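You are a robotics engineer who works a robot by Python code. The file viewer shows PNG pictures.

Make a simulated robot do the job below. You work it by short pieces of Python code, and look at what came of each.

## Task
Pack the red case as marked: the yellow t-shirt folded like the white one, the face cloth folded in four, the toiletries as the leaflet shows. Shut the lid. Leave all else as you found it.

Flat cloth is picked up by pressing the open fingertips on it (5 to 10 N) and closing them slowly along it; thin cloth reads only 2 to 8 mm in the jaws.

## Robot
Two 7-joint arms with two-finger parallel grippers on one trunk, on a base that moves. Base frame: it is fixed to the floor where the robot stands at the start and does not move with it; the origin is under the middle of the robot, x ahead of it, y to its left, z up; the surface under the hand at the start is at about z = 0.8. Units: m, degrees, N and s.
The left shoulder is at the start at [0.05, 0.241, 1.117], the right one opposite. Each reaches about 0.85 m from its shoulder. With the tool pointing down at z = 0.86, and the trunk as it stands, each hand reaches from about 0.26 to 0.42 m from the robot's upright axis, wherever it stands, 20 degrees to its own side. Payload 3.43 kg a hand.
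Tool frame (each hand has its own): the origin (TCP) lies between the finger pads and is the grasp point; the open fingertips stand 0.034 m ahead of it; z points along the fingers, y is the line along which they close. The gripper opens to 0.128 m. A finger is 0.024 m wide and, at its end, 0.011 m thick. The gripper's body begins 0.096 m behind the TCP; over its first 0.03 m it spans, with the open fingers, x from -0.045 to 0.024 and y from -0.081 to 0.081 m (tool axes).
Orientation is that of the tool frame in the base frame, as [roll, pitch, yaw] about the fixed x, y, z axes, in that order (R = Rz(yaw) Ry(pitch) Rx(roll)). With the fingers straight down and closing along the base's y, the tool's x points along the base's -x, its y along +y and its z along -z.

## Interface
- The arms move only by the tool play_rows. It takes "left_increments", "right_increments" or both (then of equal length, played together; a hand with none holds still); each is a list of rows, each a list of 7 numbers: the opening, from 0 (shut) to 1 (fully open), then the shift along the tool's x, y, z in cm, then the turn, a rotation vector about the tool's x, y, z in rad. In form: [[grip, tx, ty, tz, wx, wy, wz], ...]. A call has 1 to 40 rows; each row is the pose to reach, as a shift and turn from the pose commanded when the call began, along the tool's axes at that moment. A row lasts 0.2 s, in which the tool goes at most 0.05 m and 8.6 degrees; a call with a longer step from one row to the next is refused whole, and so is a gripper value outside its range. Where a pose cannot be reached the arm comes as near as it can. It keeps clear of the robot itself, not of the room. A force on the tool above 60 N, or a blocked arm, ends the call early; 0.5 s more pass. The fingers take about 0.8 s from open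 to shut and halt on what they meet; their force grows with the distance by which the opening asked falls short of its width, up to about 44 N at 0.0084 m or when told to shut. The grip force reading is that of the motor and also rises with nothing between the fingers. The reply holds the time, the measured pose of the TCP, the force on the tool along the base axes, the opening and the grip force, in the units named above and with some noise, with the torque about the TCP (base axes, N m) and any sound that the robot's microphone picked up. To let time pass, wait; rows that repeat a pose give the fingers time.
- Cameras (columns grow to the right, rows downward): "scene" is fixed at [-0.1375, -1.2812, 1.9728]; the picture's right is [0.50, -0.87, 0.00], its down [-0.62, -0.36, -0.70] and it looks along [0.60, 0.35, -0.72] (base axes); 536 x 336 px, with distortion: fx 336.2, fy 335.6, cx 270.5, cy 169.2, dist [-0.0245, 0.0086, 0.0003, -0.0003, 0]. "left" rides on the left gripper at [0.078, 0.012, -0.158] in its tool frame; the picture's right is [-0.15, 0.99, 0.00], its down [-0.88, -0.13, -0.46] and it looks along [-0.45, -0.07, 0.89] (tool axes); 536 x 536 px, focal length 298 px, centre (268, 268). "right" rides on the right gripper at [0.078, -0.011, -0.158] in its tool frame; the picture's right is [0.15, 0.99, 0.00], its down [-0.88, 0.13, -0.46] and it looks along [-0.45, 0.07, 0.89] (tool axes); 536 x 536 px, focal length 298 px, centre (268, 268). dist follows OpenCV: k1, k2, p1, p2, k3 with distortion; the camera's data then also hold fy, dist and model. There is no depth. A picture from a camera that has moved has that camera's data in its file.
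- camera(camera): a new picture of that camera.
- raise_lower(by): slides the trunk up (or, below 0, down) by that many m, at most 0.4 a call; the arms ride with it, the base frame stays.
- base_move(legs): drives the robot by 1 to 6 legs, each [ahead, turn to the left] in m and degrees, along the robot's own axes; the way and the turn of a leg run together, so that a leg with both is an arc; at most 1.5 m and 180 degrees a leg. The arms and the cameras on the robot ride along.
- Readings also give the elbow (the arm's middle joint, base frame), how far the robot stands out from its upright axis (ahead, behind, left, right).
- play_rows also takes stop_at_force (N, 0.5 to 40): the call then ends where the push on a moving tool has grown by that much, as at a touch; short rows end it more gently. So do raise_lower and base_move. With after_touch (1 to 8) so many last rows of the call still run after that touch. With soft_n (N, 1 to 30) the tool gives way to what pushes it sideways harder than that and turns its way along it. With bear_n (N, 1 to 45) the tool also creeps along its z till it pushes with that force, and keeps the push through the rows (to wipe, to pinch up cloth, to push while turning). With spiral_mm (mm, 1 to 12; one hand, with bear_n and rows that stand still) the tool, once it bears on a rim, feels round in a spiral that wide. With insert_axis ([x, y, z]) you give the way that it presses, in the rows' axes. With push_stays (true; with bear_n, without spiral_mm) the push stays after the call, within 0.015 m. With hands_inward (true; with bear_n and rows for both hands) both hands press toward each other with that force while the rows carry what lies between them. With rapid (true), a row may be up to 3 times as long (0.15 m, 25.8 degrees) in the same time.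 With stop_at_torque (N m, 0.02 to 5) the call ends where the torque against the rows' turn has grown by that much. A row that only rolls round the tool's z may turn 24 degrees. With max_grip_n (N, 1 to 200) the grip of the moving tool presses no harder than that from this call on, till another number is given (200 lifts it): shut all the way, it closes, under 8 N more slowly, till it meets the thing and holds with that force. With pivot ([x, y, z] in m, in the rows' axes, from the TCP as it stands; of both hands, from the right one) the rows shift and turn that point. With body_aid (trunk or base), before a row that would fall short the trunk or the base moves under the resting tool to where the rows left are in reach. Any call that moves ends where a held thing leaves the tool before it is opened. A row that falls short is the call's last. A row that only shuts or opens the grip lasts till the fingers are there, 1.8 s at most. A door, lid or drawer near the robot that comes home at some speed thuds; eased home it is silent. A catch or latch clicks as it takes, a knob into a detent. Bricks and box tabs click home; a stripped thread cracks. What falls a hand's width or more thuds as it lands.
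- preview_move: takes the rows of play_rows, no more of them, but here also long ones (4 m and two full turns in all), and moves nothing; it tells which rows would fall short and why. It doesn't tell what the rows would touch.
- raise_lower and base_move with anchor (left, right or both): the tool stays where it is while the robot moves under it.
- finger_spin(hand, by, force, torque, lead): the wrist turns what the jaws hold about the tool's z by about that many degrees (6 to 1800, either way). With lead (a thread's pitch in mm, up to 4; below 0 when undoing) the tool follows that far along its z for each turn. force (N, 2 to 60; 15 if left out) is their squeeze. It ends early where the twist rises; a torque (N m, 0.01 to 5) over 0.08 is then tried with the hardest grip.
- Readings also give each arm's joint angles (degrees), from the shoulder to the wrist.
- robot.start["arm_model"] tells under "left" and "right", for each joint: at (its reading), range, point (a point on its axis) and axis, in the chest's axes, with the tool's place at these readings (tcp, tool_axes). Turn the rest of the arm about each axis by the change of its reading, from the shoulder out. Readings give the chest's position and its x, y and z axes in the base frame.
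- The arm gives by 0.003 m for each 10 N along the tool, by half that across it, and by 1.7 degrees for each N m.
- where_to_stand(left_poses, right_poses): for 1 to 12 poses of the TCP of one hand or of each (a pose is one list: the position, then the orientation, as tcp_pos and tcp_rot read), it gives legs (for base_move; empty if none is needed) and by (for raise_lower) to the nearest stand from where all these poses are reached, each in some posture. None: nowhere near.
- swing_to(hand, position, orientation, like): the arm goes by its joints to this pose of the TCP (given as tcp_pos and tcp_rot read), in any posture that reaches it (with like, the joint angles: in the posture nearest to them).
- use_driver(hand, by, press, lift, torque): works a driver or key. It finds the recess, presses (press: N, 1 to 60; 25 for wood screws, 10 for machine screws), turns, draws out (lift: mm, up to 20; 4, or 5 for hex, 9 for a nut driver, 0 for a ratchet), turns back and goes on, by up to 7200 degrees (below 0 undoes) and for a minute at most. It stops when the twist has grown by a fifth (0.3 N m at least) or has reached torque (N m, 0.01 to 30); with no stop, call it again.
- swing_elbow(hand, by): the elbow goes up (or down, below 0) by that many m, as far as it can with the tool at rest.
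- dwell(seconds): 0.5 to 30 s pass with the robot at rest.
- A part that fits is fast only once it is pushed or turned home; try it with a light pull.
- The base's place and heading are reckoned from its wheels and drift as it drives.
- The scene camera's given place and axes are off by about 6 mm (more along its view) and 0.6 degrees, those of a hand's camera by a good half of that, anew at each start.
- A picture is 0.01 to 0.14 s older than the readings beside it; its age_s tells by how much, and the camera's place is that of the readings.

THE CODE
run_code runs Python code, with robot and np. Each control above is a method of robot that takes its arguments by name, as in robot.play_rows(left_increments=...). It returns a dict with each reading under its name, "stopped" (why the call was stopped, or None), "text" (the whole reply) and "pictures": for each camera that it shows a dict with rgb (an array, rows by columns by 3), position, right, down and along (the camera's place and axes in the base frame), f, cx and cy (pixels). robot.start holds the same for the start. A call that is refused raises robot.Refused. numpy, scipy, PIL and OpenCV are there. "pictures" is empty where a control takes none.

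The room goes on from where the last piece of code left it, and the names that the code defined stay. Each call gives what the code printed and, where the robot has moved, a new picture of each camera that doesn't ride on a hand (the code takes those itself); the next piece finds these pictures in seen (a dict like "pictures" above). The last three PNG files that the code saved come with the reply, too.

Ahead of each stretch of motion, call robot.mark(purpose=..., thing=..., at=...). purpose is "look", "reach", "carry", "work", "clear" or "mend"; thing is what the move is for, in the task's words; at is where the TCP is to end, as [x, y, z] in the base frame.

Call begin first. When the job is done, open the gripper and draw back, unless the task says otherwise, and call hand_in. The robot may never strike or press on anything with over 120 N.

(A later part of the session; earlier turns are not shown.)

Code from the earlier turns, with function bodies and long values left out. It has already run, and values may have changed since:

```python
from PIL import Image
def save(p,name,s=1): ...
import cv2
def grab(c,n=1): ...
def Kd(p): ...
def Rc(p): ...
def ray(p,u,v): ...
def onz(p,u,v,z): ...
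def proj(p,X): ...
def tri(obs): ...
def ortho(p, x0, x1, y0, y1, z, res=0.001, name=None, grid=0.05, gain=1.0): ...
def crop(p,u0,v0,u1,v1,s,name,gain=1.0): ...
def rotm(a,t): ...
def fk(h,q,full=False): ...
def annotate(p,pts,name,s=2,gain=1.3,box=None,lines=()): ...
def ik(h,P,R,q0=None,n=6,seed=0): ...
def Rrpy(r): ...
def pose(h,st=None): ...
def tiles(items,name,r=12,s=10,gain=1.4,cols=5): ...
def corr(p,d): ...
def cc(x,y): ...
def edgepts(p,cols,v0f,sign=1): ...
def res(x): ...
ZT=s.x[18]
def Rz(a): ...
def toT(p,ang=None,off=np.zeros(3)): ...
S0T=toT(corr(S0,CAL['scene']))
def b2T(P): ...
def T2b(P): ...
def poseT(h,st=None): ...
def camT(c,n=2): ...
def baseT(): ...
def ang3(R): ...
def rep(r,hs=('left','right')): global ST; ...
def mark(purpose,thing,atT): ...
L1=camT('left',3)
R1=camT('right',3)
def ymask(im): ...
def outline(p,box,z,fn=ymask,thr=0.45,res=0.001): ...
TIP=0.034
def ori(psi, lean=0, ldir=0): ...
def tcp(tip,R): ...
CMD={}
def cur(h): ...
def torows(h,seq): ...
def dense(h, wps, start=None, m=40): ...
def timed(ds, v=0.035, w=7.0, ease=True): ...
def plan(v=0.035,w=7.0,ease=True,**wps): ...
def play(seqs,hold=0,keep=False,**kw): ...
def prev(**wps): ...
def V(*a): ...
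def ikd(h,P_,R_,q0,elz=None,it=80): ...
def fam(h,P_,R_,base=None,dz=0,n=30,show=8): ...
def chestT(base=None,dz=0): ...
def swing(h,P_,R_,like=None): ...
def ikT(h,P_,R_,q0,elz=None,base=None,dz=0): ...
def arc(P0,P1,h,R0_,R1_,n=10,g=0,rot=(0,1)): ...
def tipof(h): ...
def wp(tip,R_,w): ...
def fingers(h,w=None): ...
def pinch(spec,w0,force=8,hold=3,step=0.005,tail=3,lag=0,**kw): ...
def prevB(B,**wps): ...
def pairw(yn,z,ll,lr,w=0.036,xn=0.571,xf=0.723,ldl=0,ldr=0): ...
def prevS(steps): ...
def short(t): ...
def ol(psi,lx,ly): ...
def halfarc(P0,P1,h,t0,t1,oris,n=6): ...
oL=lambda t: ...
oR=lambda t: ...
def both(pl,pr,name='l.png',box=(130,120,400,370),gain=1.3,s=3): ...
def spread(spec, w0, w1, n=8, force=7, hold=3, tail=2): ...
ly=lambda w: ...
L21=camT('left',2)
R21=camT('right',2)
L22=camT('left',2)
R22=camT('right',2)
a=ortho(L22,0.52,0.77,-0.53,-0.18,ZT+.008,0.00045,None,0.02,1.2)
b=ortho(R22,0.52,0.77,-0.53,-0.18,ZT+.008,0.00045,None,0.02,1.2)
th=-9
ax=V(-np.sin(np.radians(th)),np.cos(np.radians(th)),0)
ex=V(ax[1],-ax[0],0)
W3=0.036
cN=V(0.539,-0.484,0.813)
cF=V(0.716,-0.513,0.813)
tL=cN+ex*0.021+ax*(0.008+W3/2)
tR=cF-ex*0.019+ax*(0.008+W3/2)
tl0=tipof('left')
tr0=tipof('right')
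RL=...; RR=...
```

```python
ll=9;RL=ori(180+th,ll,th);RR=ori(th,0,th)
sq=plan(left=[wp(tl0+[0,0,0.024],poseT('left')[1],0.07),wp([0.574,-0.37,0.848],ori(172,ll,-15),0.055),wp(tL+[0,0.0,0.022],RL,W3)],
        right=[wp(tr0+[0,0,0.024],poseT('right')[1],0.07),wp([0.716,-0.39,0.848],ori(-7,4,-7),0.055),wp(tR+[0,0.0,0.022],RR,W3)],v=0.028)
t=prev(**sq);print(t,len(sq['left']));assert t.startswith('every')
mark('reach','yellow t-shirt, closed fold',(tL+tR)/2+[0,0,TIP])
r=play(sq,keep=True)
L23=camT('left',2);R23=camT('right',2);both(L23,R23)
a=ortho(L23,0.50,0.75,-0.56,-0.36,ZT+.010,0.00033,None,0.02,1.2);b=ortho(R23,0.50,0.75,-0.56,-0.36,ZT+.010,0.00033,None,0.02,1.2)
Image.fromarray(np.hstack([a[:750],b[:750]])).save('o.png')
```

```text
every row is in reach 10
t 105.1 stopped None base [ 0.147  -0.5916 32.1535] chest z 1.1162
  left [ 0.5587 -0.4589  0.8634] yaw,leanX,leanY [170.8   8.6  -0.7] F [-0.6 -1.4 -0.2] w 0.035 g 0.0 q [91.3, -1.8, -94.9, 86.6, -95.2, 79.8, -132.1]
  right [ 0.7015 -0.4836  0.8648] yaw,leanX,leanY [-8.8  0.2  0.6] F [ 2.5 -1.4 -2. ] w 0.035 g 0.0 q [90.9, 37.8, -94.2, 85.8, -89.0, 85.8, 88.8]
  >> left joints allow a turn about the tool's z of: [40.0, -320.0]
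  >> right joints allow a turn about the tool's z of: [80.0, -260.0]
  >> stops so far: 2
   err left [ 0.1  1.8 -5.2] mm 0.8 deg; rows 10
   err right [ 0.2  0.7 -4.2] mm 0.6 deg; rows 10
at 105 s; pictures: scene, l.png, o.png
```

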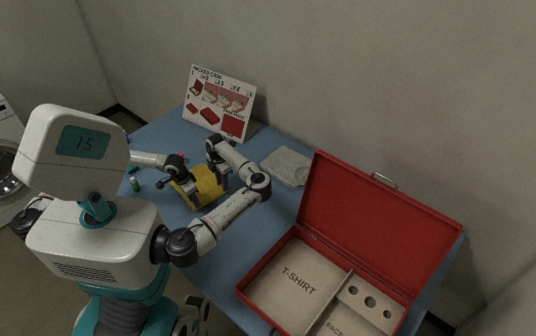

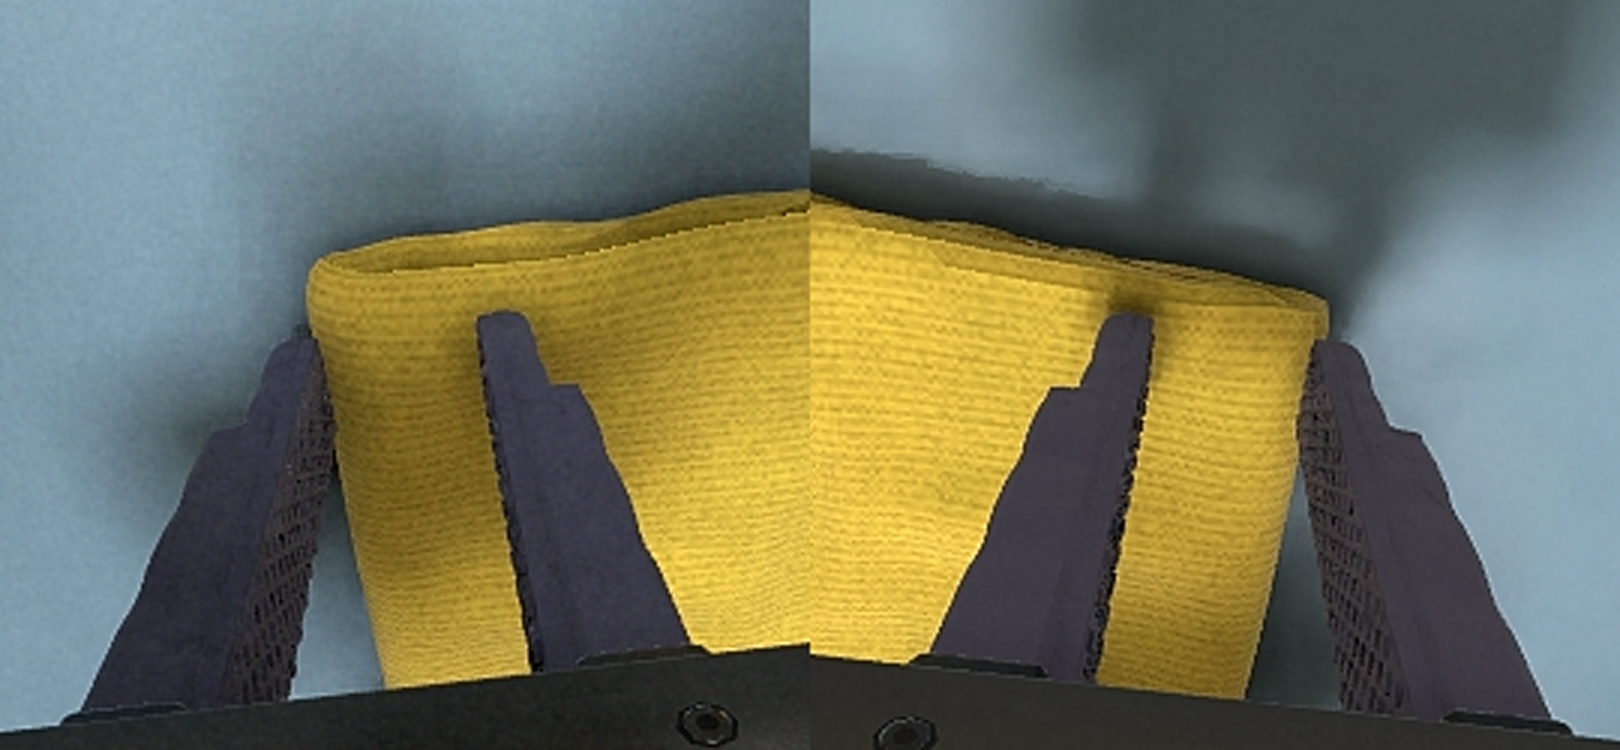

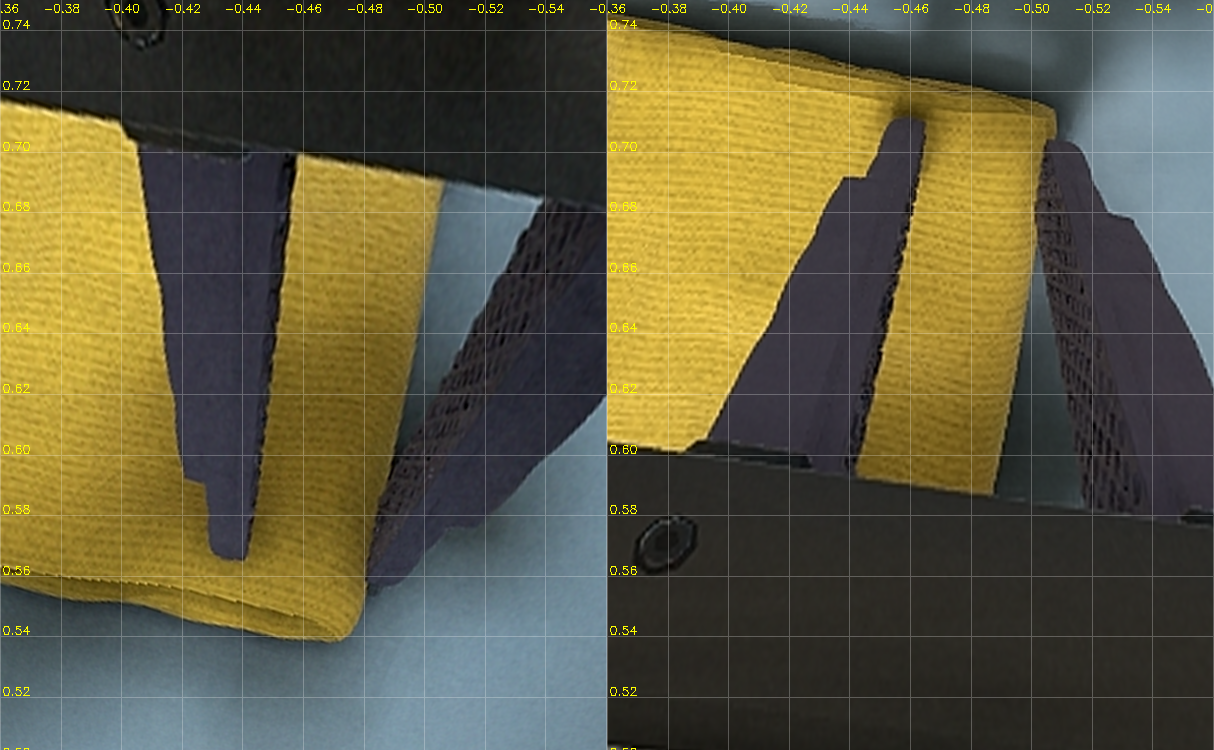

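```python
CMD.clear()
tL=V(0.566,-0.4545,0.813);tR=V(0.701,-0.4795,0.812)
mark('work','yellow t-shirt, pinch the closed fold',(tL+tR)/2+[0,-0.015,TIP])
r=play(plan(left=[wp(tL,RL,W3)],right=[wp(tR,RR,W3)],v=0.01,ease=False),keep=True)
r=pinch({'left':(tcp(tL,RL),RL,-ax),'right':(tcp(tR,RR),RR,-ax)},W3,force=9,tail=4,step=0.004)
L24=camT('left',2);R24=camT('right',2);both(L24,R24);print(tipof('left'),tipof('right'))
S24=camT('scene',6);crop(S24,150,140,270,230,8,'s.png',1.4)
```

```text
t 106.0 stopped None base [ 0.147  -0.5916 32.1535] chest z 1.1163
  left [ 0.5605 -0.4536  0.8471] yaw,leanX,leanY [171.3   8.7  -1.6] F [ 0.  -1.2 -0.8] w 0.035 g 0.1 q [89.5, -0.7, -96.0, 86.5, -96.5, 77.6, -132.6]
  right [ 0.701  -0.4794  0.8468] yaw,leanX,leanY [-8.8 -0.2  0.3] F [ 1.9 -2.9  0.9] w 0.0347 g 0.1 q [89.1, 36.6, -94.8, 84.3, -89.9, 84.4, 88.6]
  >> left joints allow a turn about the tool's z of: [40.0, -310.0]
  >> right joints allow a turn about the tool's z of: [80.0, -260.0]
  >> stops so far: 2
   err left [-0.3  0.   0.5] mm 0.4 deg; rows 2
   err right [-0.   0.1  0.8] mm 0.4 deg; rows 2
t 108.7 stopped None base [ 0.147  -0.5916 32.1535] chest z 1.1162
  left [ 0.5603 -0.4689  0.8425] yaw,leanX,leanY [171.4   9.   -1.2] F [-0.1  2.1  9. ] w 0.0056 g 9.9 q [89.1, -3.3, -96.6, 85.4, -97.3, 77.6, -130.8]
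  right [ 0.6988 -0.4932  0.8418] yaw,leanX,leanY [-8.8 -0.2  0.5] F [2.6 1.1 8.6] w 0.0053 g 6.0 q [88.5, 39.3, -94.9, 87.0, -90.4, 83.7, 88.7]
  >> left joints allow a turn about the tool's z of: [40.0, -320.0]
  >> right joints allow a turn about the tool's z of: [80.0, -260.0]
  >> stops so far: 2
   err left [ 2.2  1.  -4.1] mm 0.4 deg; rows 13
   err right [ 0.4  2.6 -4.2] mm 0.6 deg; rows 13
[ 0.56565957 -0.46960692  0.80892814] [ 0.69869813 -0.4928685   0.80780176]
at 109 s; pictures: scene, l.png, s.png
```

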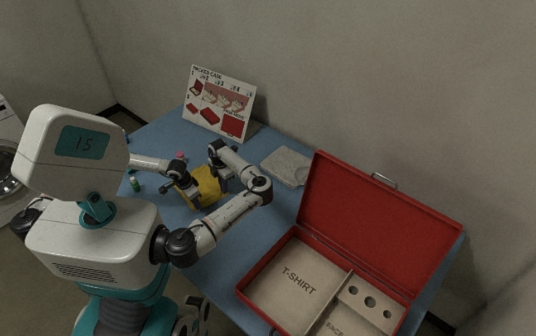

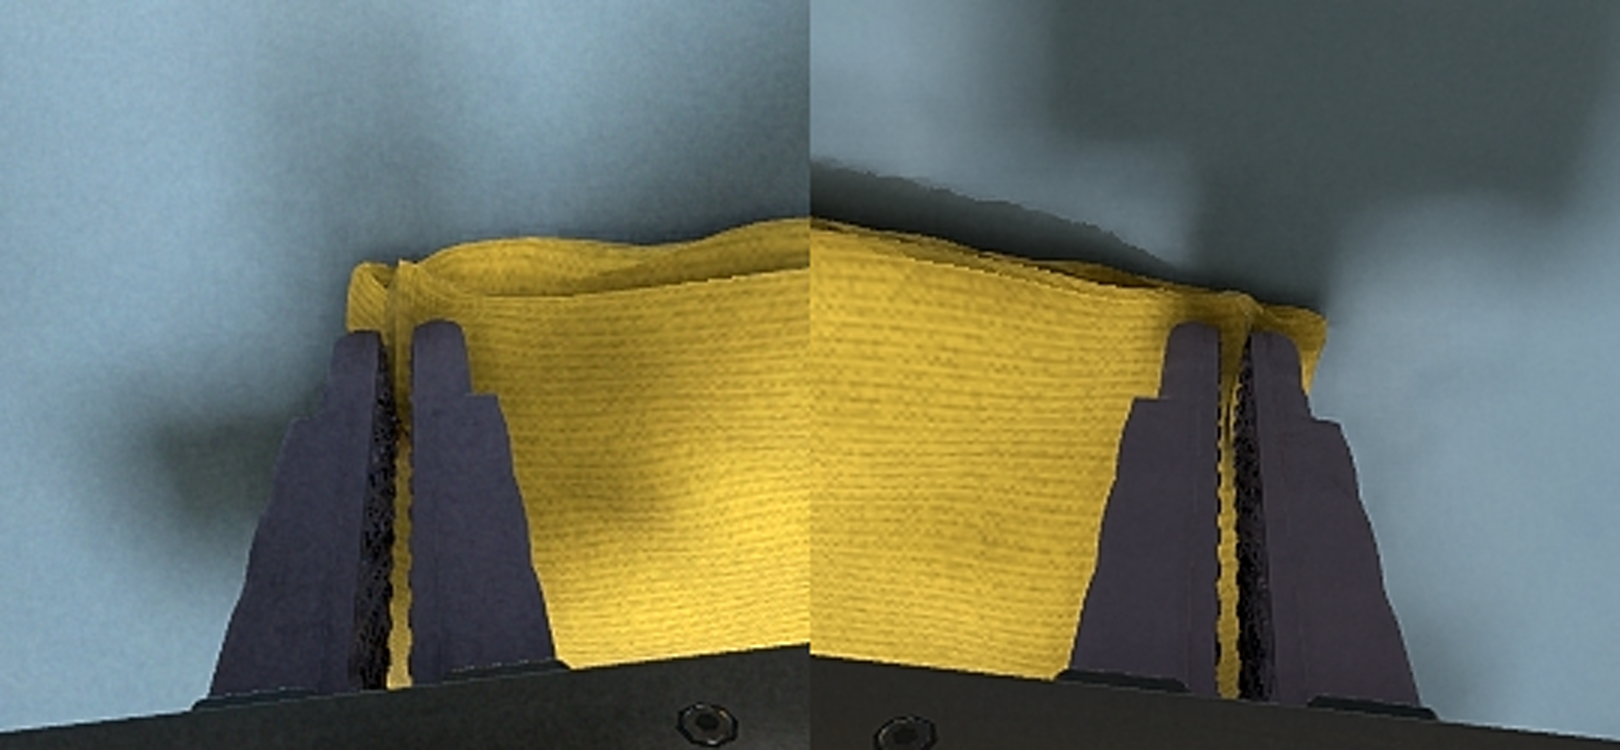

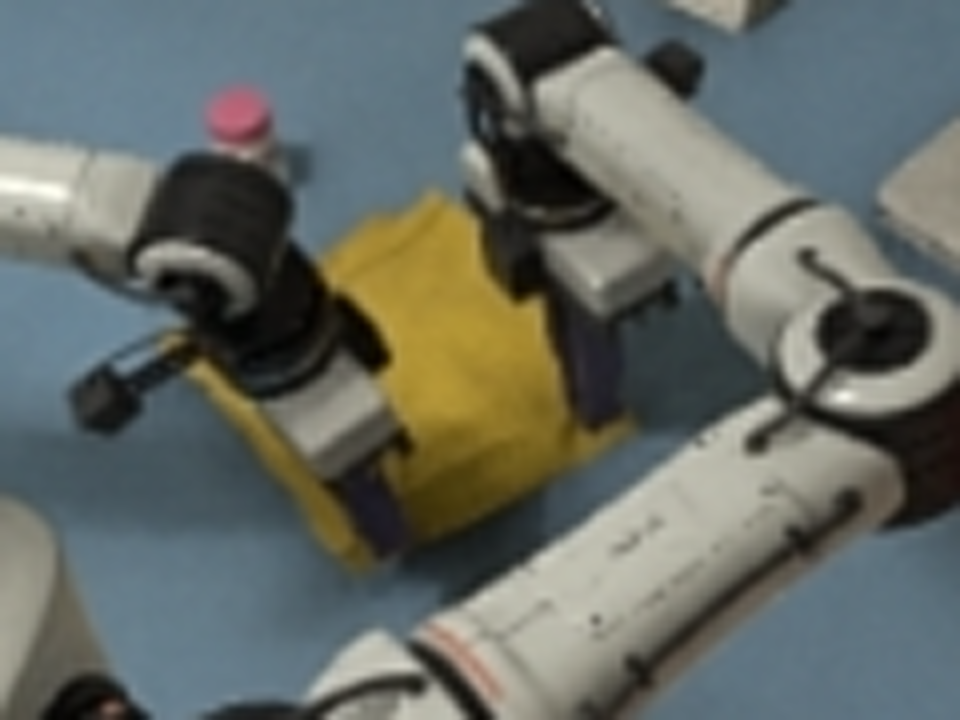

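```python
R1c=dict(R1);R1c['position']=R1['position']+V(0.0105,-0.0065,0);L1c=dict(L1);L1c['position']=L1['position']+V(0.0105,-0.0065,0)
def bestz(p,q,box,zs):
    out=[]
    for z in zs:
        a=ortho(p,*box,z,0.001,None,0).mean(2);b=ortho(q,*box,z,0.001,None,0).mean(2)
        a=cv2.GaussianBlur(a,(0,0),2);a=a-cv2.GaussianBlur(a,(0,0),8);b=cv2.GaussianBlur(b,(0,0),.7);b=b-cv2.GaussianBlur(b,(0,0),8)
        sh,resp=cv2.phaseCorrelate(a,b);out.append((round(z,3),round(float(np.corrcoef(a.ravel(),b.ravel())[0,1]),2),np.round(sh,1).tolist()))
    return out
print(bestz(R1c,S0T,(0.54,0.62,-1.09,-0.91),np.arange(0.80,0.83,0.004)))
ims=[ortho(S0T,0.34,0.80,-1.42,-0.80,z,0.0008,None,0.05,1.5) for z in (0.81,0.875)]
ims2=[ortho(R1c,0.34,0.80,-1.42,-0.80,z,0.0008,None,0.05,1.2) for z in (0.81,0.875)]
Image.fromarray(np.vstack([np.hstack(ims),np.hstack(ims2)])).save('o.png')
```

```text
[(np.float64(0.8), 0.32, [1.9, 4.9]), (np.float64(0.804), 0.31, [3.0, 3.9]), (np.float64(0.808), 0.21, [4.6, 4.3]), (np.float64(0.812), 0.08, [9.7, -0.3]), (np.float64(0.816), 0.01, [7.1, 0.6]), (np.float64(0.82), -0.0, [9.4, -0.7]), (np.float64(0.824), 0.04, [10.6, -1.2]), (np.float64(0.828), 0.09, [11.1, -2.6])]
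at 109 s; pictures: o.png
```

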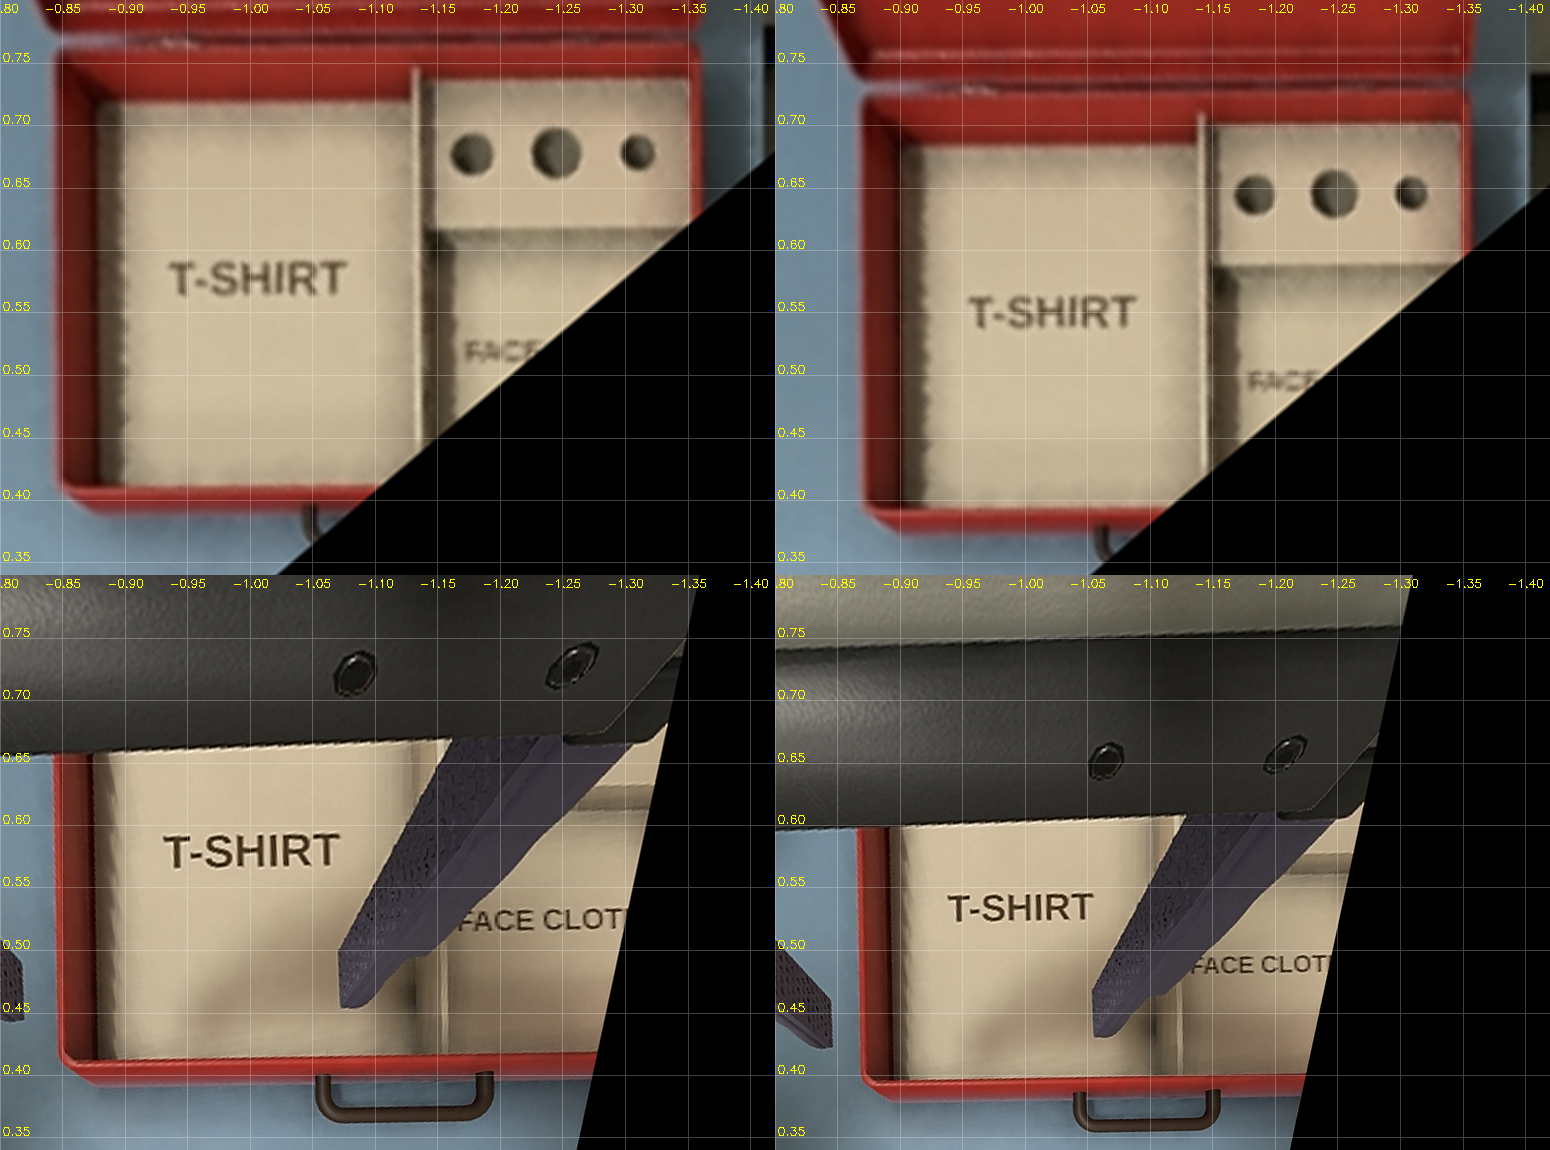

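```python
def pair(c,phi,tilt,sep=0.135,sl=6,sr=-3,w=0):
    e=V(np.cos(np.radians(phi)),np.sin(np.radians(phi)),0);n=V(-e[1],e[0],0);out=[]
    for s,psi,sp in((-1,phi+180,sl),(1,phi,sr)):
        R_=rotm(e,np.radians(tilt))@ori(psi,sp,phi)
        out.append(wp(V(*c)+s*e*sep/2,R_,w))
    return out
print(ang3(pair([0,0,0],-90,20)[0][1]))
c0=(tipof('left')+tipof('right'))/2;print(c0,np.linalg.norm(tipof('left')-tipof('right')))
for h in('left','right'):
    P_,R2=poseT(h);CMD[h]=(P_+R2[:,2]*0.004,R2)
lift=[pair(c0+[0.003,0.015,0.06],-9.5,0,sl=9,sr=0),pair(c0+[0.006,0.05,0.15],-9.5,6,sl=8,sr=0),pair(c0+[0.005,0.075,0.25],-10,16,sl=7,sr=-1),pair([0.615,-0.39,1.11],-25,26),pair([0.57,-0.37,1.145],-52,32,sl=4,sr=-4)]
b=baseT();BC=(0.09,-0.95,-5)
lay=[pair([0.50,-1.006,1.145],-90,32),pair([0.46,-1.006,1.075],-90,25),pair([0.52,-1.006,1.0],-90,22),pair([0.6,-1.006,0.92],-90,20),pair([0.675,-1.006,0.825],-90,20)]
print(short(prevS([(b,l,r_) for l,r_ in lift])))
for BC in ((0.09,-0.95,-5),(0.05,-0.95,-5),(0.02,-0.97,-3)):
    print(BC,short(prevS([(b,l,r_) for l,r_ in lift]+[(BC,l,r_) for l,r_ in lay])))
```

```text
[87.9 19.9 -6. ]
[ 0.63217885 -0.48123771  0.80836495] 0.13506156635588135
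left hand would fall short: row 5 (row 5: joint 7 at its end (1 is at the shoulder); short by 0.027 m and 12.0 degrees
(0.09, -0.95, -5) left hand would fall short: row 5, 6, 8, 9, 10 (row 5: joint 7 at its end (1 is at the shoulder); short by 0.027 m and 12.0 degrees
(0.05, -0.95, -5) left hand would fall short: row 5, 6, 7, 8, 9, 10 (row 5: joint 7 at its end (1 is at the shoulder); short by 0.027 m and 12.0 degrees
(0.02, -0.97, -3) left hand would fall short: row 5, 6, 7, 8, 9, 10 (row 5: joint 7 at its end (1 is at the shoulder); short by 0.027 m and 12.0 degrees
at 109 s; pictures: scene
```

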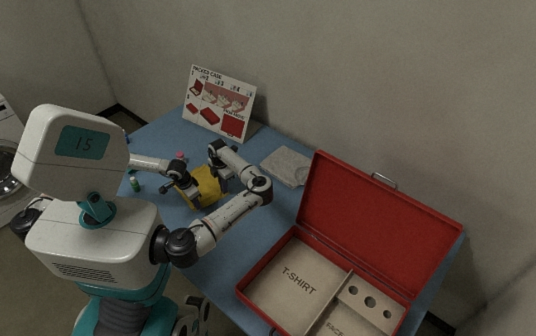

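```python
def pair(c,phi,tilt,sep=0.135,sl=6,sr=-3,w=0,dl=0):
    e=V(np.cos(np.radians(phi)),np.sin(np.radians(phi)),0);out=[]
    for s,psi,sp in((-1,phi+180+dl,sl),(1,phi,sr)):
        R_=rotm(e,np.radians(tilt))@ori(psi,sp,phi)
        out.append(wp(V(*c)+s*e*sep/2,R_,w))
    return out
def inB(B,B2,w_):
    Rr=Rz(np.radians(B2[2]-B[2]));return (V(B2[0],B2[1],0)+Rr@(w_[0]-V(B[0],B[1],0)),Rr@w_[1],w_[2])
lift=[pair(c0+[0.003,0.015,0.06],-9.5,0,sl=9,sr=0),pair(c0+[0.006,0.05,0.15],-9.5,6,sl=8,sr=0),pair(c0+[0.005,0.06,0.25],-10,16,sl=7,sr=-1),pair([0.625,-0.42,1.145],-14,28,sl=7,sr=-1)]
print(short(prevS([(b,l,r_) for l,r_ in lift])))
for BC in ((0.12,-0.72,-35),(0.12,-0.76,-35),(0.11,-0.72,-45),(0.13,-0.78,-28),(0.11,-0.66,-40)):
  for dl in (0,12):
    lay=[pair([0.50,-1.006,1.145],-90,28,dl=dl),pair([0.455,-1.006,1.075],-90,22,dl=dl),pair([0.52,-1.006,1.0],-90,20,dl=dl),pair([0.6,-1.006,0.92],-90,18,dl=dl),pair([0.675,-1.006,0.825],-90,18,dl=dl)]
    print(BC,dl,short(prevS([(b,l,r_) for l,r_ in lift]+[(BC,l,r_) for l,r_ in lay])))
```

```text
every row is in reach
(0.12, -0.72, -35) 0 every row is in reach
(0.12, -0.72, -35) 12 every row is in reach
(0.12, -0.76, -35) 0 every row is in reach
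(0.12, -0.76, -35) 12 every row is in reach
(0.11, -0.72, -45) 0 right hand would fall short: row 9 (row 9: the arm would meet the robot's body; short by 0.05 m and 0.0 degrees
(0.11, -0.72, -45) 12 right hand would fall short: row 9 (row 9: the arm would meet the robot's body; short by 0.05 m and 0.0 degrees
(0.13, -0.78, -28) 0 every row is in reach
(0.13, -0.78, -28) 12 every row is in reach
(0.11, -0.66, -40) 0 right hand would fall short: row 9 (row 9: the arm is stretched; short by 0.034 m and 0.0 degrees
(0.11, -0.66, -40) 12 right hand would fall short: row 9 (row 9: the arm is stretched; short by 0.034 m and 0.0 degrees
at 109 s; pictures: scene
```

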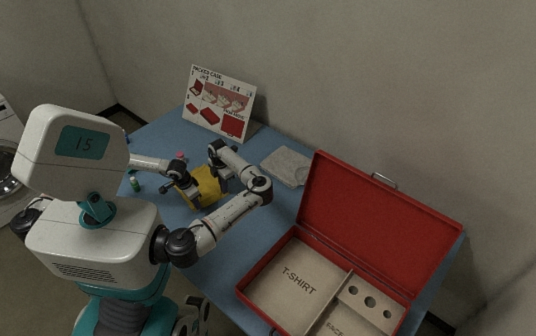

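```python
sq=plan(left=[l for l,_ in lift],right=[r_ for _,r_ in lift],v=0.026,w=5)
t=prev(**sq);print(t,len(sq['left']));assert t.startswith('every')
mark('carry','yellow t-shirt',[0.66,-1.006,0.86])
r=play(sq,hold=1)
L25=camT('left',2);R25=camT('right',2);both(L25,R25,box=(0,0,536,400),s=1.5)
S25=camT('scene',6);crop(S25,120,90,300,240,6,'s.png',1.4)
```

```text
every row is in reach 15
t 112.4 stopped None base [ 0.147  -0.5916 32.1535] chest z 1.1165
  left [ 0.5513 -0.4176  1.1731] yaw,leanX,leanY [162.5  13.2  24.5] F [ 0.7 -2.7 -4.2] w 0.0049 g 6.4 q [133.9, -10.6, -91.4, 66.3, -74.2, 106.0, -154.4]
  right [ 0.6868 -0.4514  1.1726] yaw,leanX,leanY [-13.6   5.6  26.8] F [-1.  -2.1 -2.1] w 0.0021 g 44.2 q [113.7, 40.7, -75.1, 83.3, -75.2, 94.0, 95.1]
  >> left joints allow a turn about the tool's z of: [20.0, -280.0]
  >> right joints allow a turn about the tool's z of: [80.0, -260.0]
  >> stops so far: 2
   err left [-0.4  0.4 -1.7] mm 0.6 deg; rows 16
   err right [-0.4  0.6 -2.4] mm 0.5 deg; rows 16
at 113 s; pictures: scene, l.png, s.png
```

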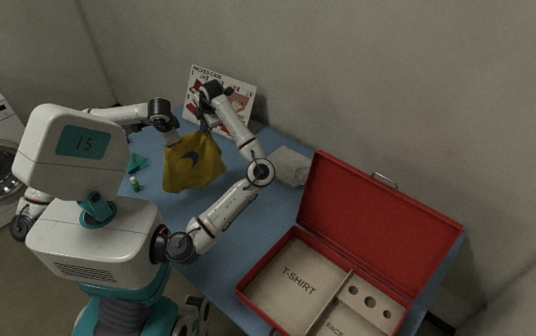

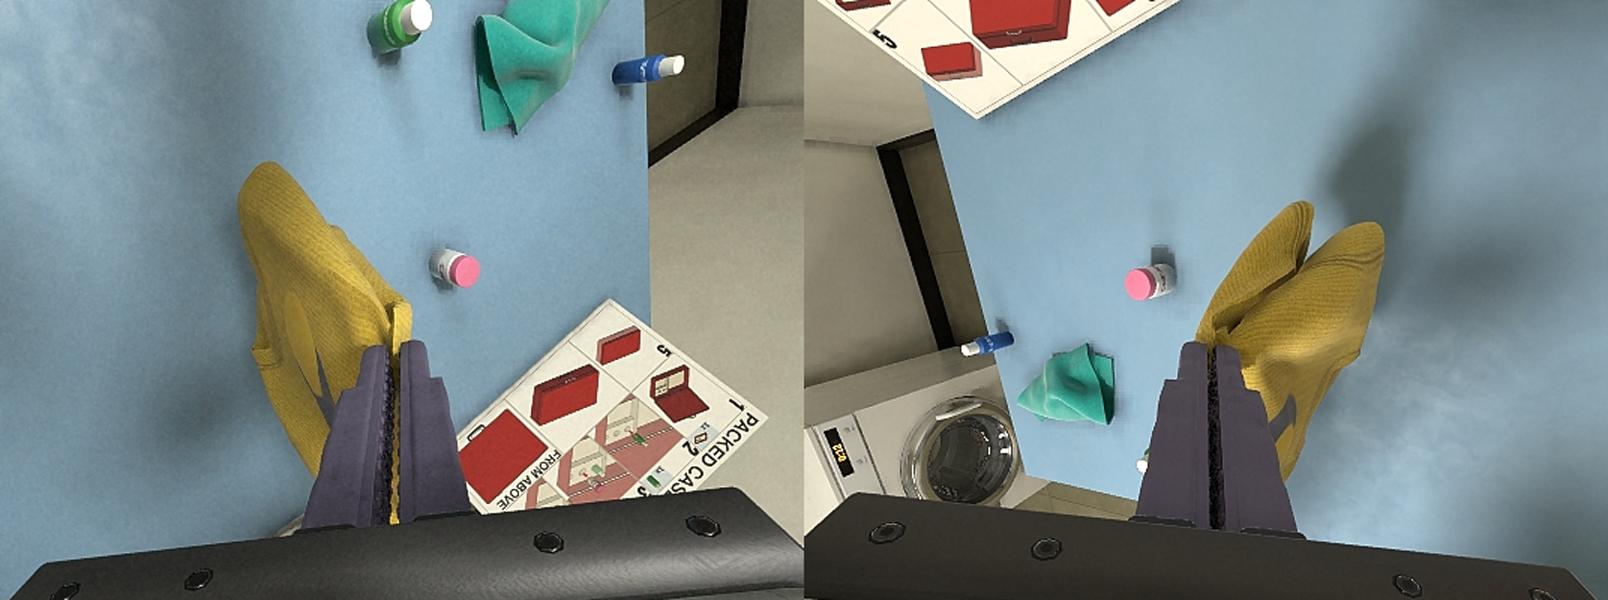

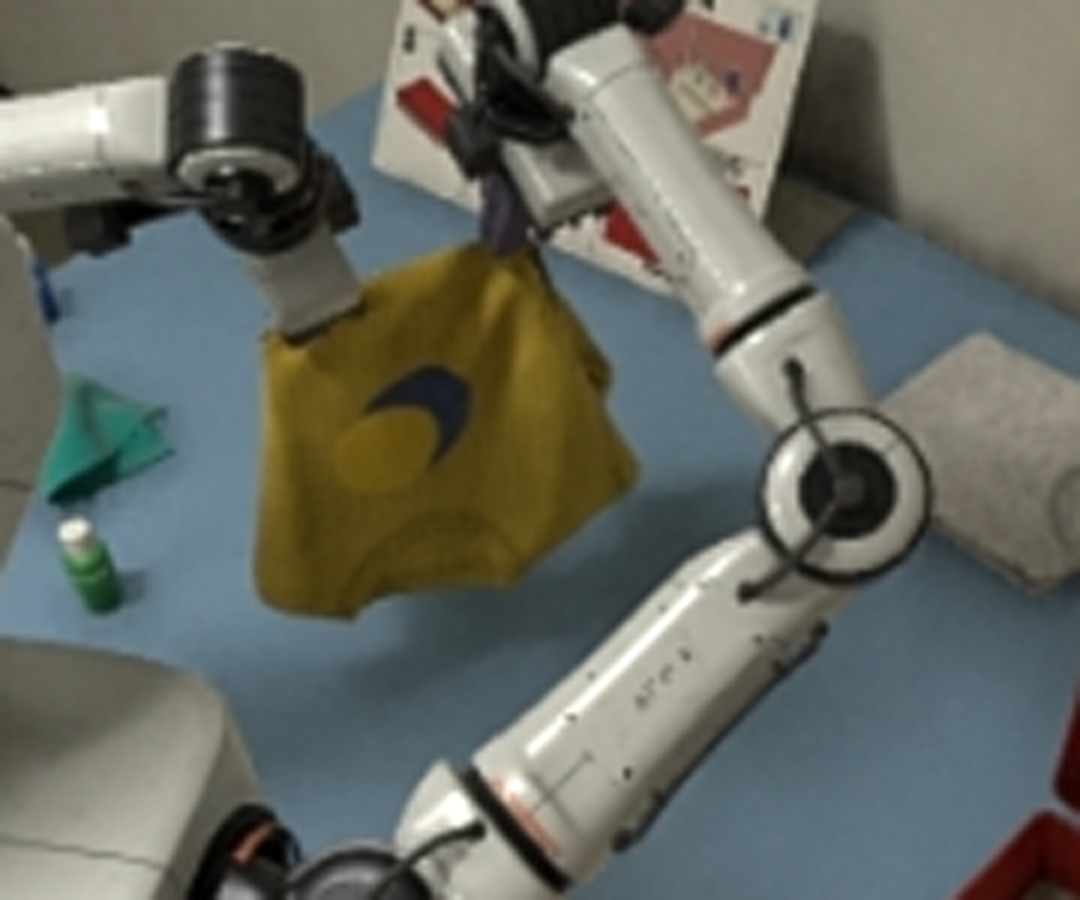

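```python
print(tri([(L25,268/1.5,164/1.5),(S25,120+262/6,90+598/6)]))
print(tri([(R25,(1376-804)/1.5,226/1.5),(S25,120+636/6,90+478/6)]))
print(tri([(R25,(1303-804)/1.5,203/1.5),(S25,120+608/6,90+380/6)]))
print(tri([(R25,(1360-804)/1.5,352/1.5),(S25,120+512/6,90+582/6)]))
print(tri([(L25,252/1.5,350/1.5),(S25,120+350/6,90+618/6)]))
crop(L25,130,90,330,340,4,'l.png',1.4);crop(R25,230,110,430,340,4,'r.png',1.4)
crop(L25,290,190,536,350,6,'leaf.png',1.0)
```

```text
(array([ 0.49211893, -0.36307118,  0.90127162]), [[0.0, 0.0], [-0.0, 0.0]])
(array([ 0.74279801, -0.47313894,  0.89767041]), [[1.3, -1.3], [-0.5, 0.0]])
(array([ 0.76415181, -0.42868502,  0.95458117]), [[1.9, -1.8], [-0.6, -0.1]])
(array([ 0.62781864, -0.46184089,  0.87386174]), [[0.9, -0.6], [-0.4, -0.1]])
(array([ 0.54350606, -0.45822378,  0.96272617]), [[-25.2, -33.5], [7.0, -8.8]])
at 113 s; pictures: l.png, r.png, leaf.png
```

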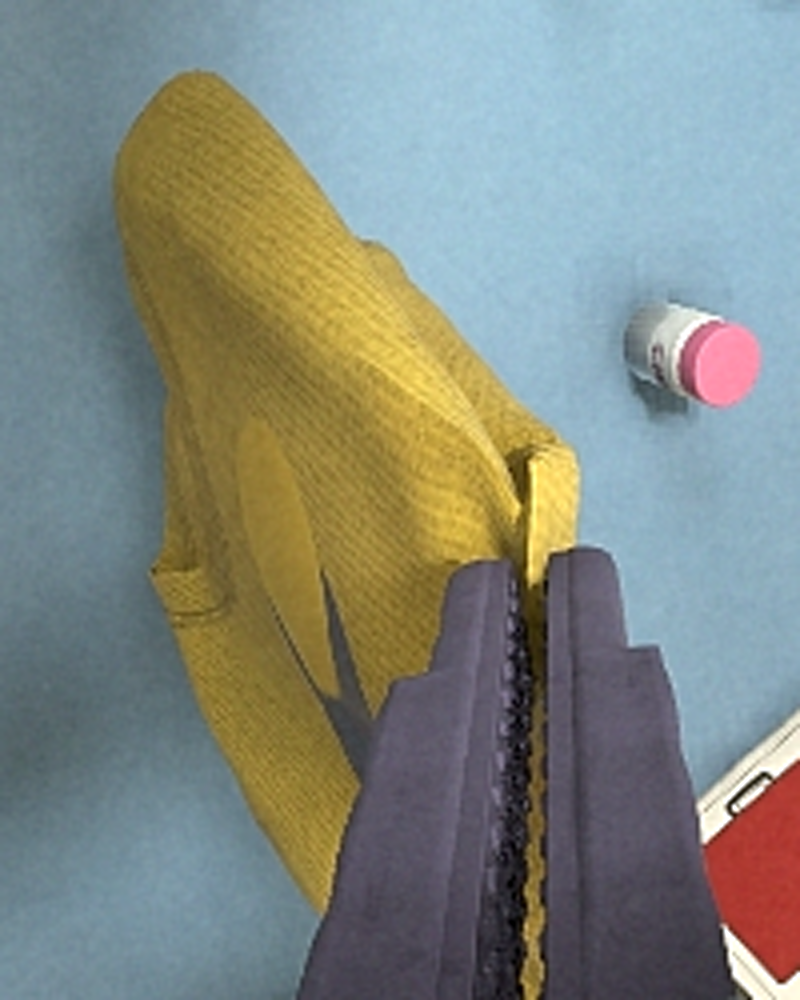

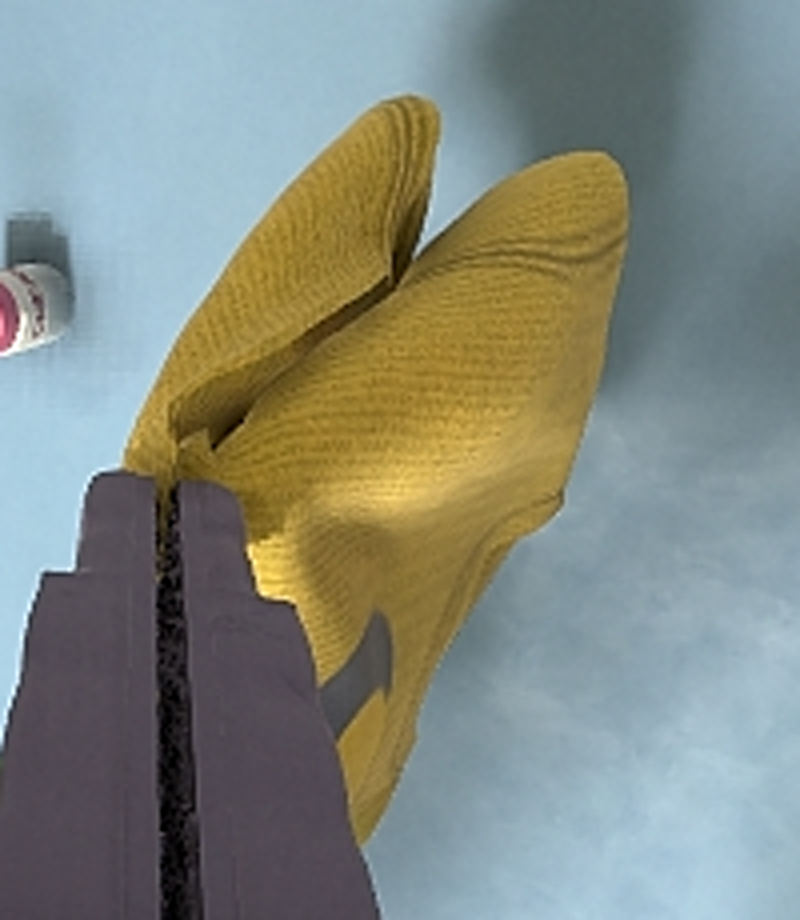

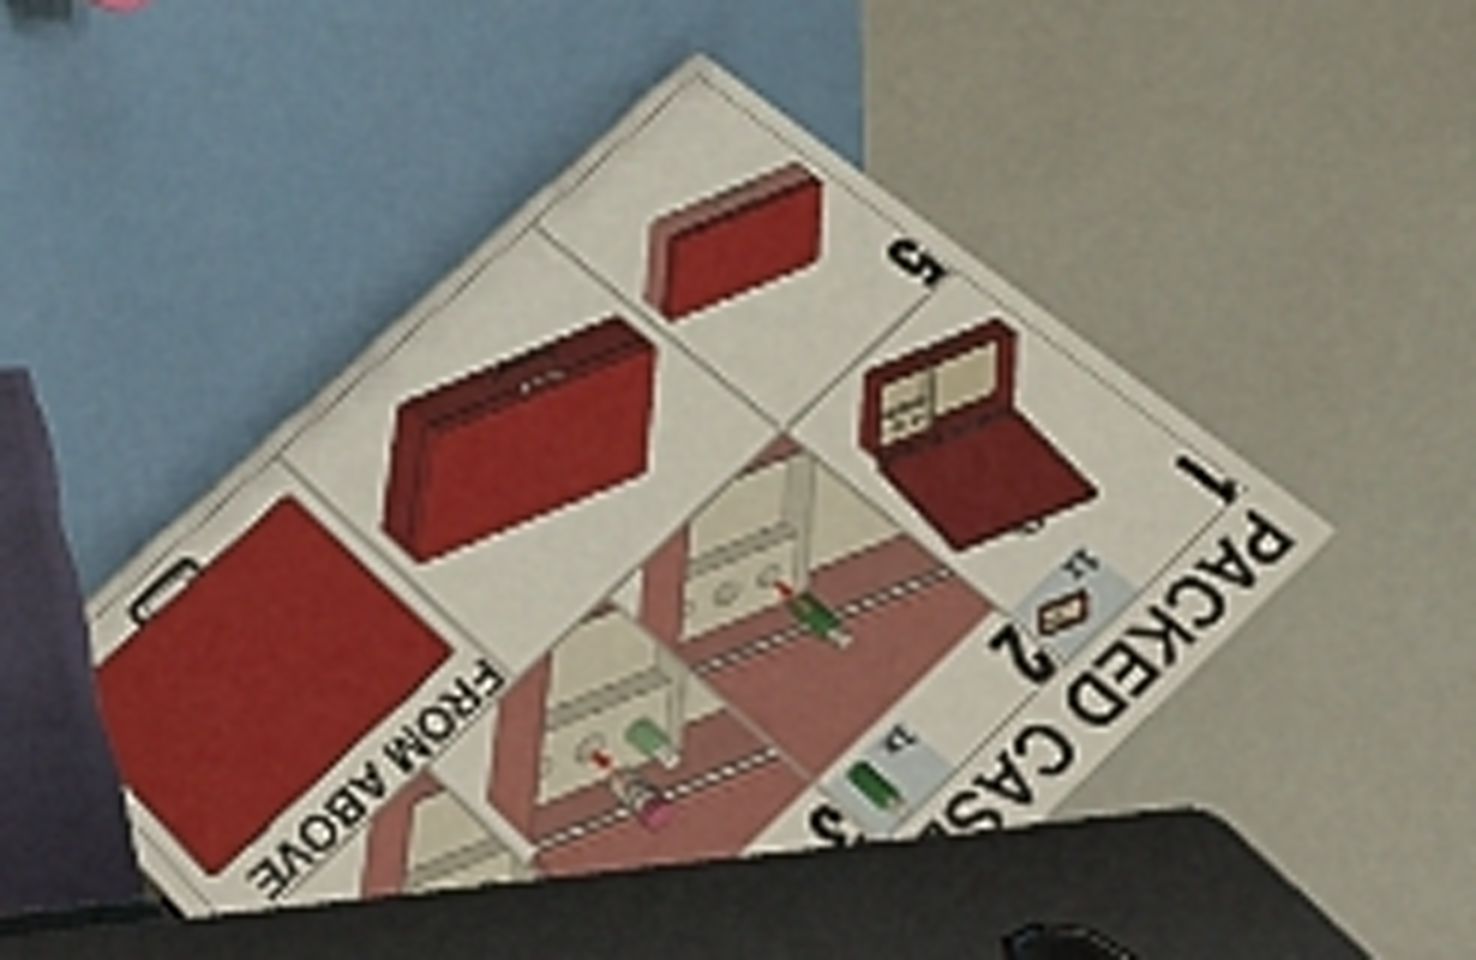

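```python
CMD.clear()
b=baseT();now=[poseT('left')+(0,),poseT('right')+(0,)]
down=[pair([0.615,-0.345,1.115],-6,28,sl=7,sr=2),pair([0.612,-0.335,1.075],0,26,sl=8,sr=3),pair([0.612,-0.40,1.0],0,20,sl=8,sr=2),pair([0.612,-0.50,0.905],0,12,sl=9,sr=1),pair([0.612,-0.585,0.822],0,6,sl=10,sr=0)]
for hd in (8,12,16,20):
    B=(b[0],b[1],hd)
    print(hd,short(prevS([((b[0],b[1],x),now[0],now[1]) for x in (26,20,hd)]+[(B,l,r_) for l,r_ in down])))
```

```text
8 right hand would fall short: row 5 (row 5: the arm would meet the robot's body; short by 0.009 m and 1.0 degrees
12 every row is in reach
16 every row is in reach
20 every row is in reach
at 114 s; pictures: scene
```

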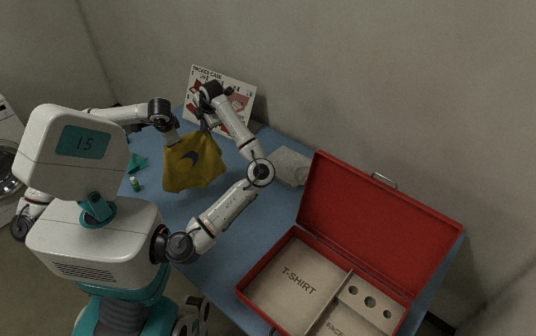

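```python
XC=0.592
mark('mend','yellow t-shirt, lay it back to tighten the sides',[XC,-0.585,0.856])
r=rep(robot.base_move(legs=[[0,-16]],anchor='both'))
down=[pair([0.605,-0.365,1.118],-7,28,sl=7,sr=2),pair([XC+0.004,-0.335,1.078],0,26,sl=8,sr=3),pair([XC,-0.375,1.025],0,22,sl=8,sr=2),pair([XC,-0.50,0.912],0,12,sl=9,sr=1),pair([XC,-0.588,0.824],0,6,sl=10,sr=0)]
sq=plan(left=[l for l,_ in down],right=[r_ for _,r_ in down],v=0.022,w=5)
t=prev(**sq);print(t,len(sq['left']));assert t.startswith('every')
r=play(sq,hold=1,keep=True)
L26=camT('left',2);R26=camT('right',2);both(L26,R26,box=(0,0,536,400),s=1.5)
S26=camT('scene',6);crop(S26,130,130,300,260,6,'s.png',1.4)
a=ortho(L26,0.40,0.80,-0.66,-0.2,ZT+.008,0.0006,None,0.05,1.2);b_=ortho(R26,0.40,0.80,-0.66,-0.2,ZT+.008,0.0006,None,0.05,1.2)
Image.fromarray(np.hstack([a[:660],b_[:660]])).save('o.png')
```

```text
t 116.9 stopped None base [ 0.1499 -0.5896 15.9535] chest z 1.1165
  left [ 0.5513 -0.4179  1.1727] yaw,leanX,leanY [162.4  13.4  24.7] F [ 0.5 -1.3 -2. ] w 0.0049 g 6.7 q [134.0, 6.8, -94.1, 82.8, -72.4, 110.8, -141.4]
  right [ 0.6873 -0.4513  1.1724] yaw,leanX,leanY [-13.7   5.6  26.9] F [ 0.9 -3.6 -0.8] w 0.0021 g 43.9 q [112.2, 16.2, -74.6, 62.9, -74.8, 91.1, 83.5]
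  >> stops so far: 2
every row is in reach 24
t 122.7 stopped None base [ 0.1499 -0.5896 15.9535] chest z 1.1167
  left [ 0.5186 -0.5911  0.8577] yaw,leanX,leanY [178.8  10.2   6.1] F [-1.2 -1.7 -0.7] w 0.0046 g 6.1 q [110.0, -12.6, -111.0, 94.7, -82.1, 69.7, -93.0]
  right [ 0.6586 -0.5914  0.8586] yaw,leanX,leanY [-0.   0.   5.8] F [ 0.8 -1.1 -0.1] w 0.0021 g 44.3 q [88.6, 37.1, -92.3, 95.5, -89.9, 81.3, 74.5]
  >> left joints allow a turn about the tool's z of: [80.0, -130.0]
  >> right joints allow a turn about the tool's z of: [90.0, -240.0]
  >> stops so far: 2
   err left [0.  0.4 0.4] mm 0.3 deg; rows 25
   err right [-0.9  0.1  0.8] mm 0.2 deg; rows 25
at 123 s; pictures: scene, l.png, s.png, o.png
```

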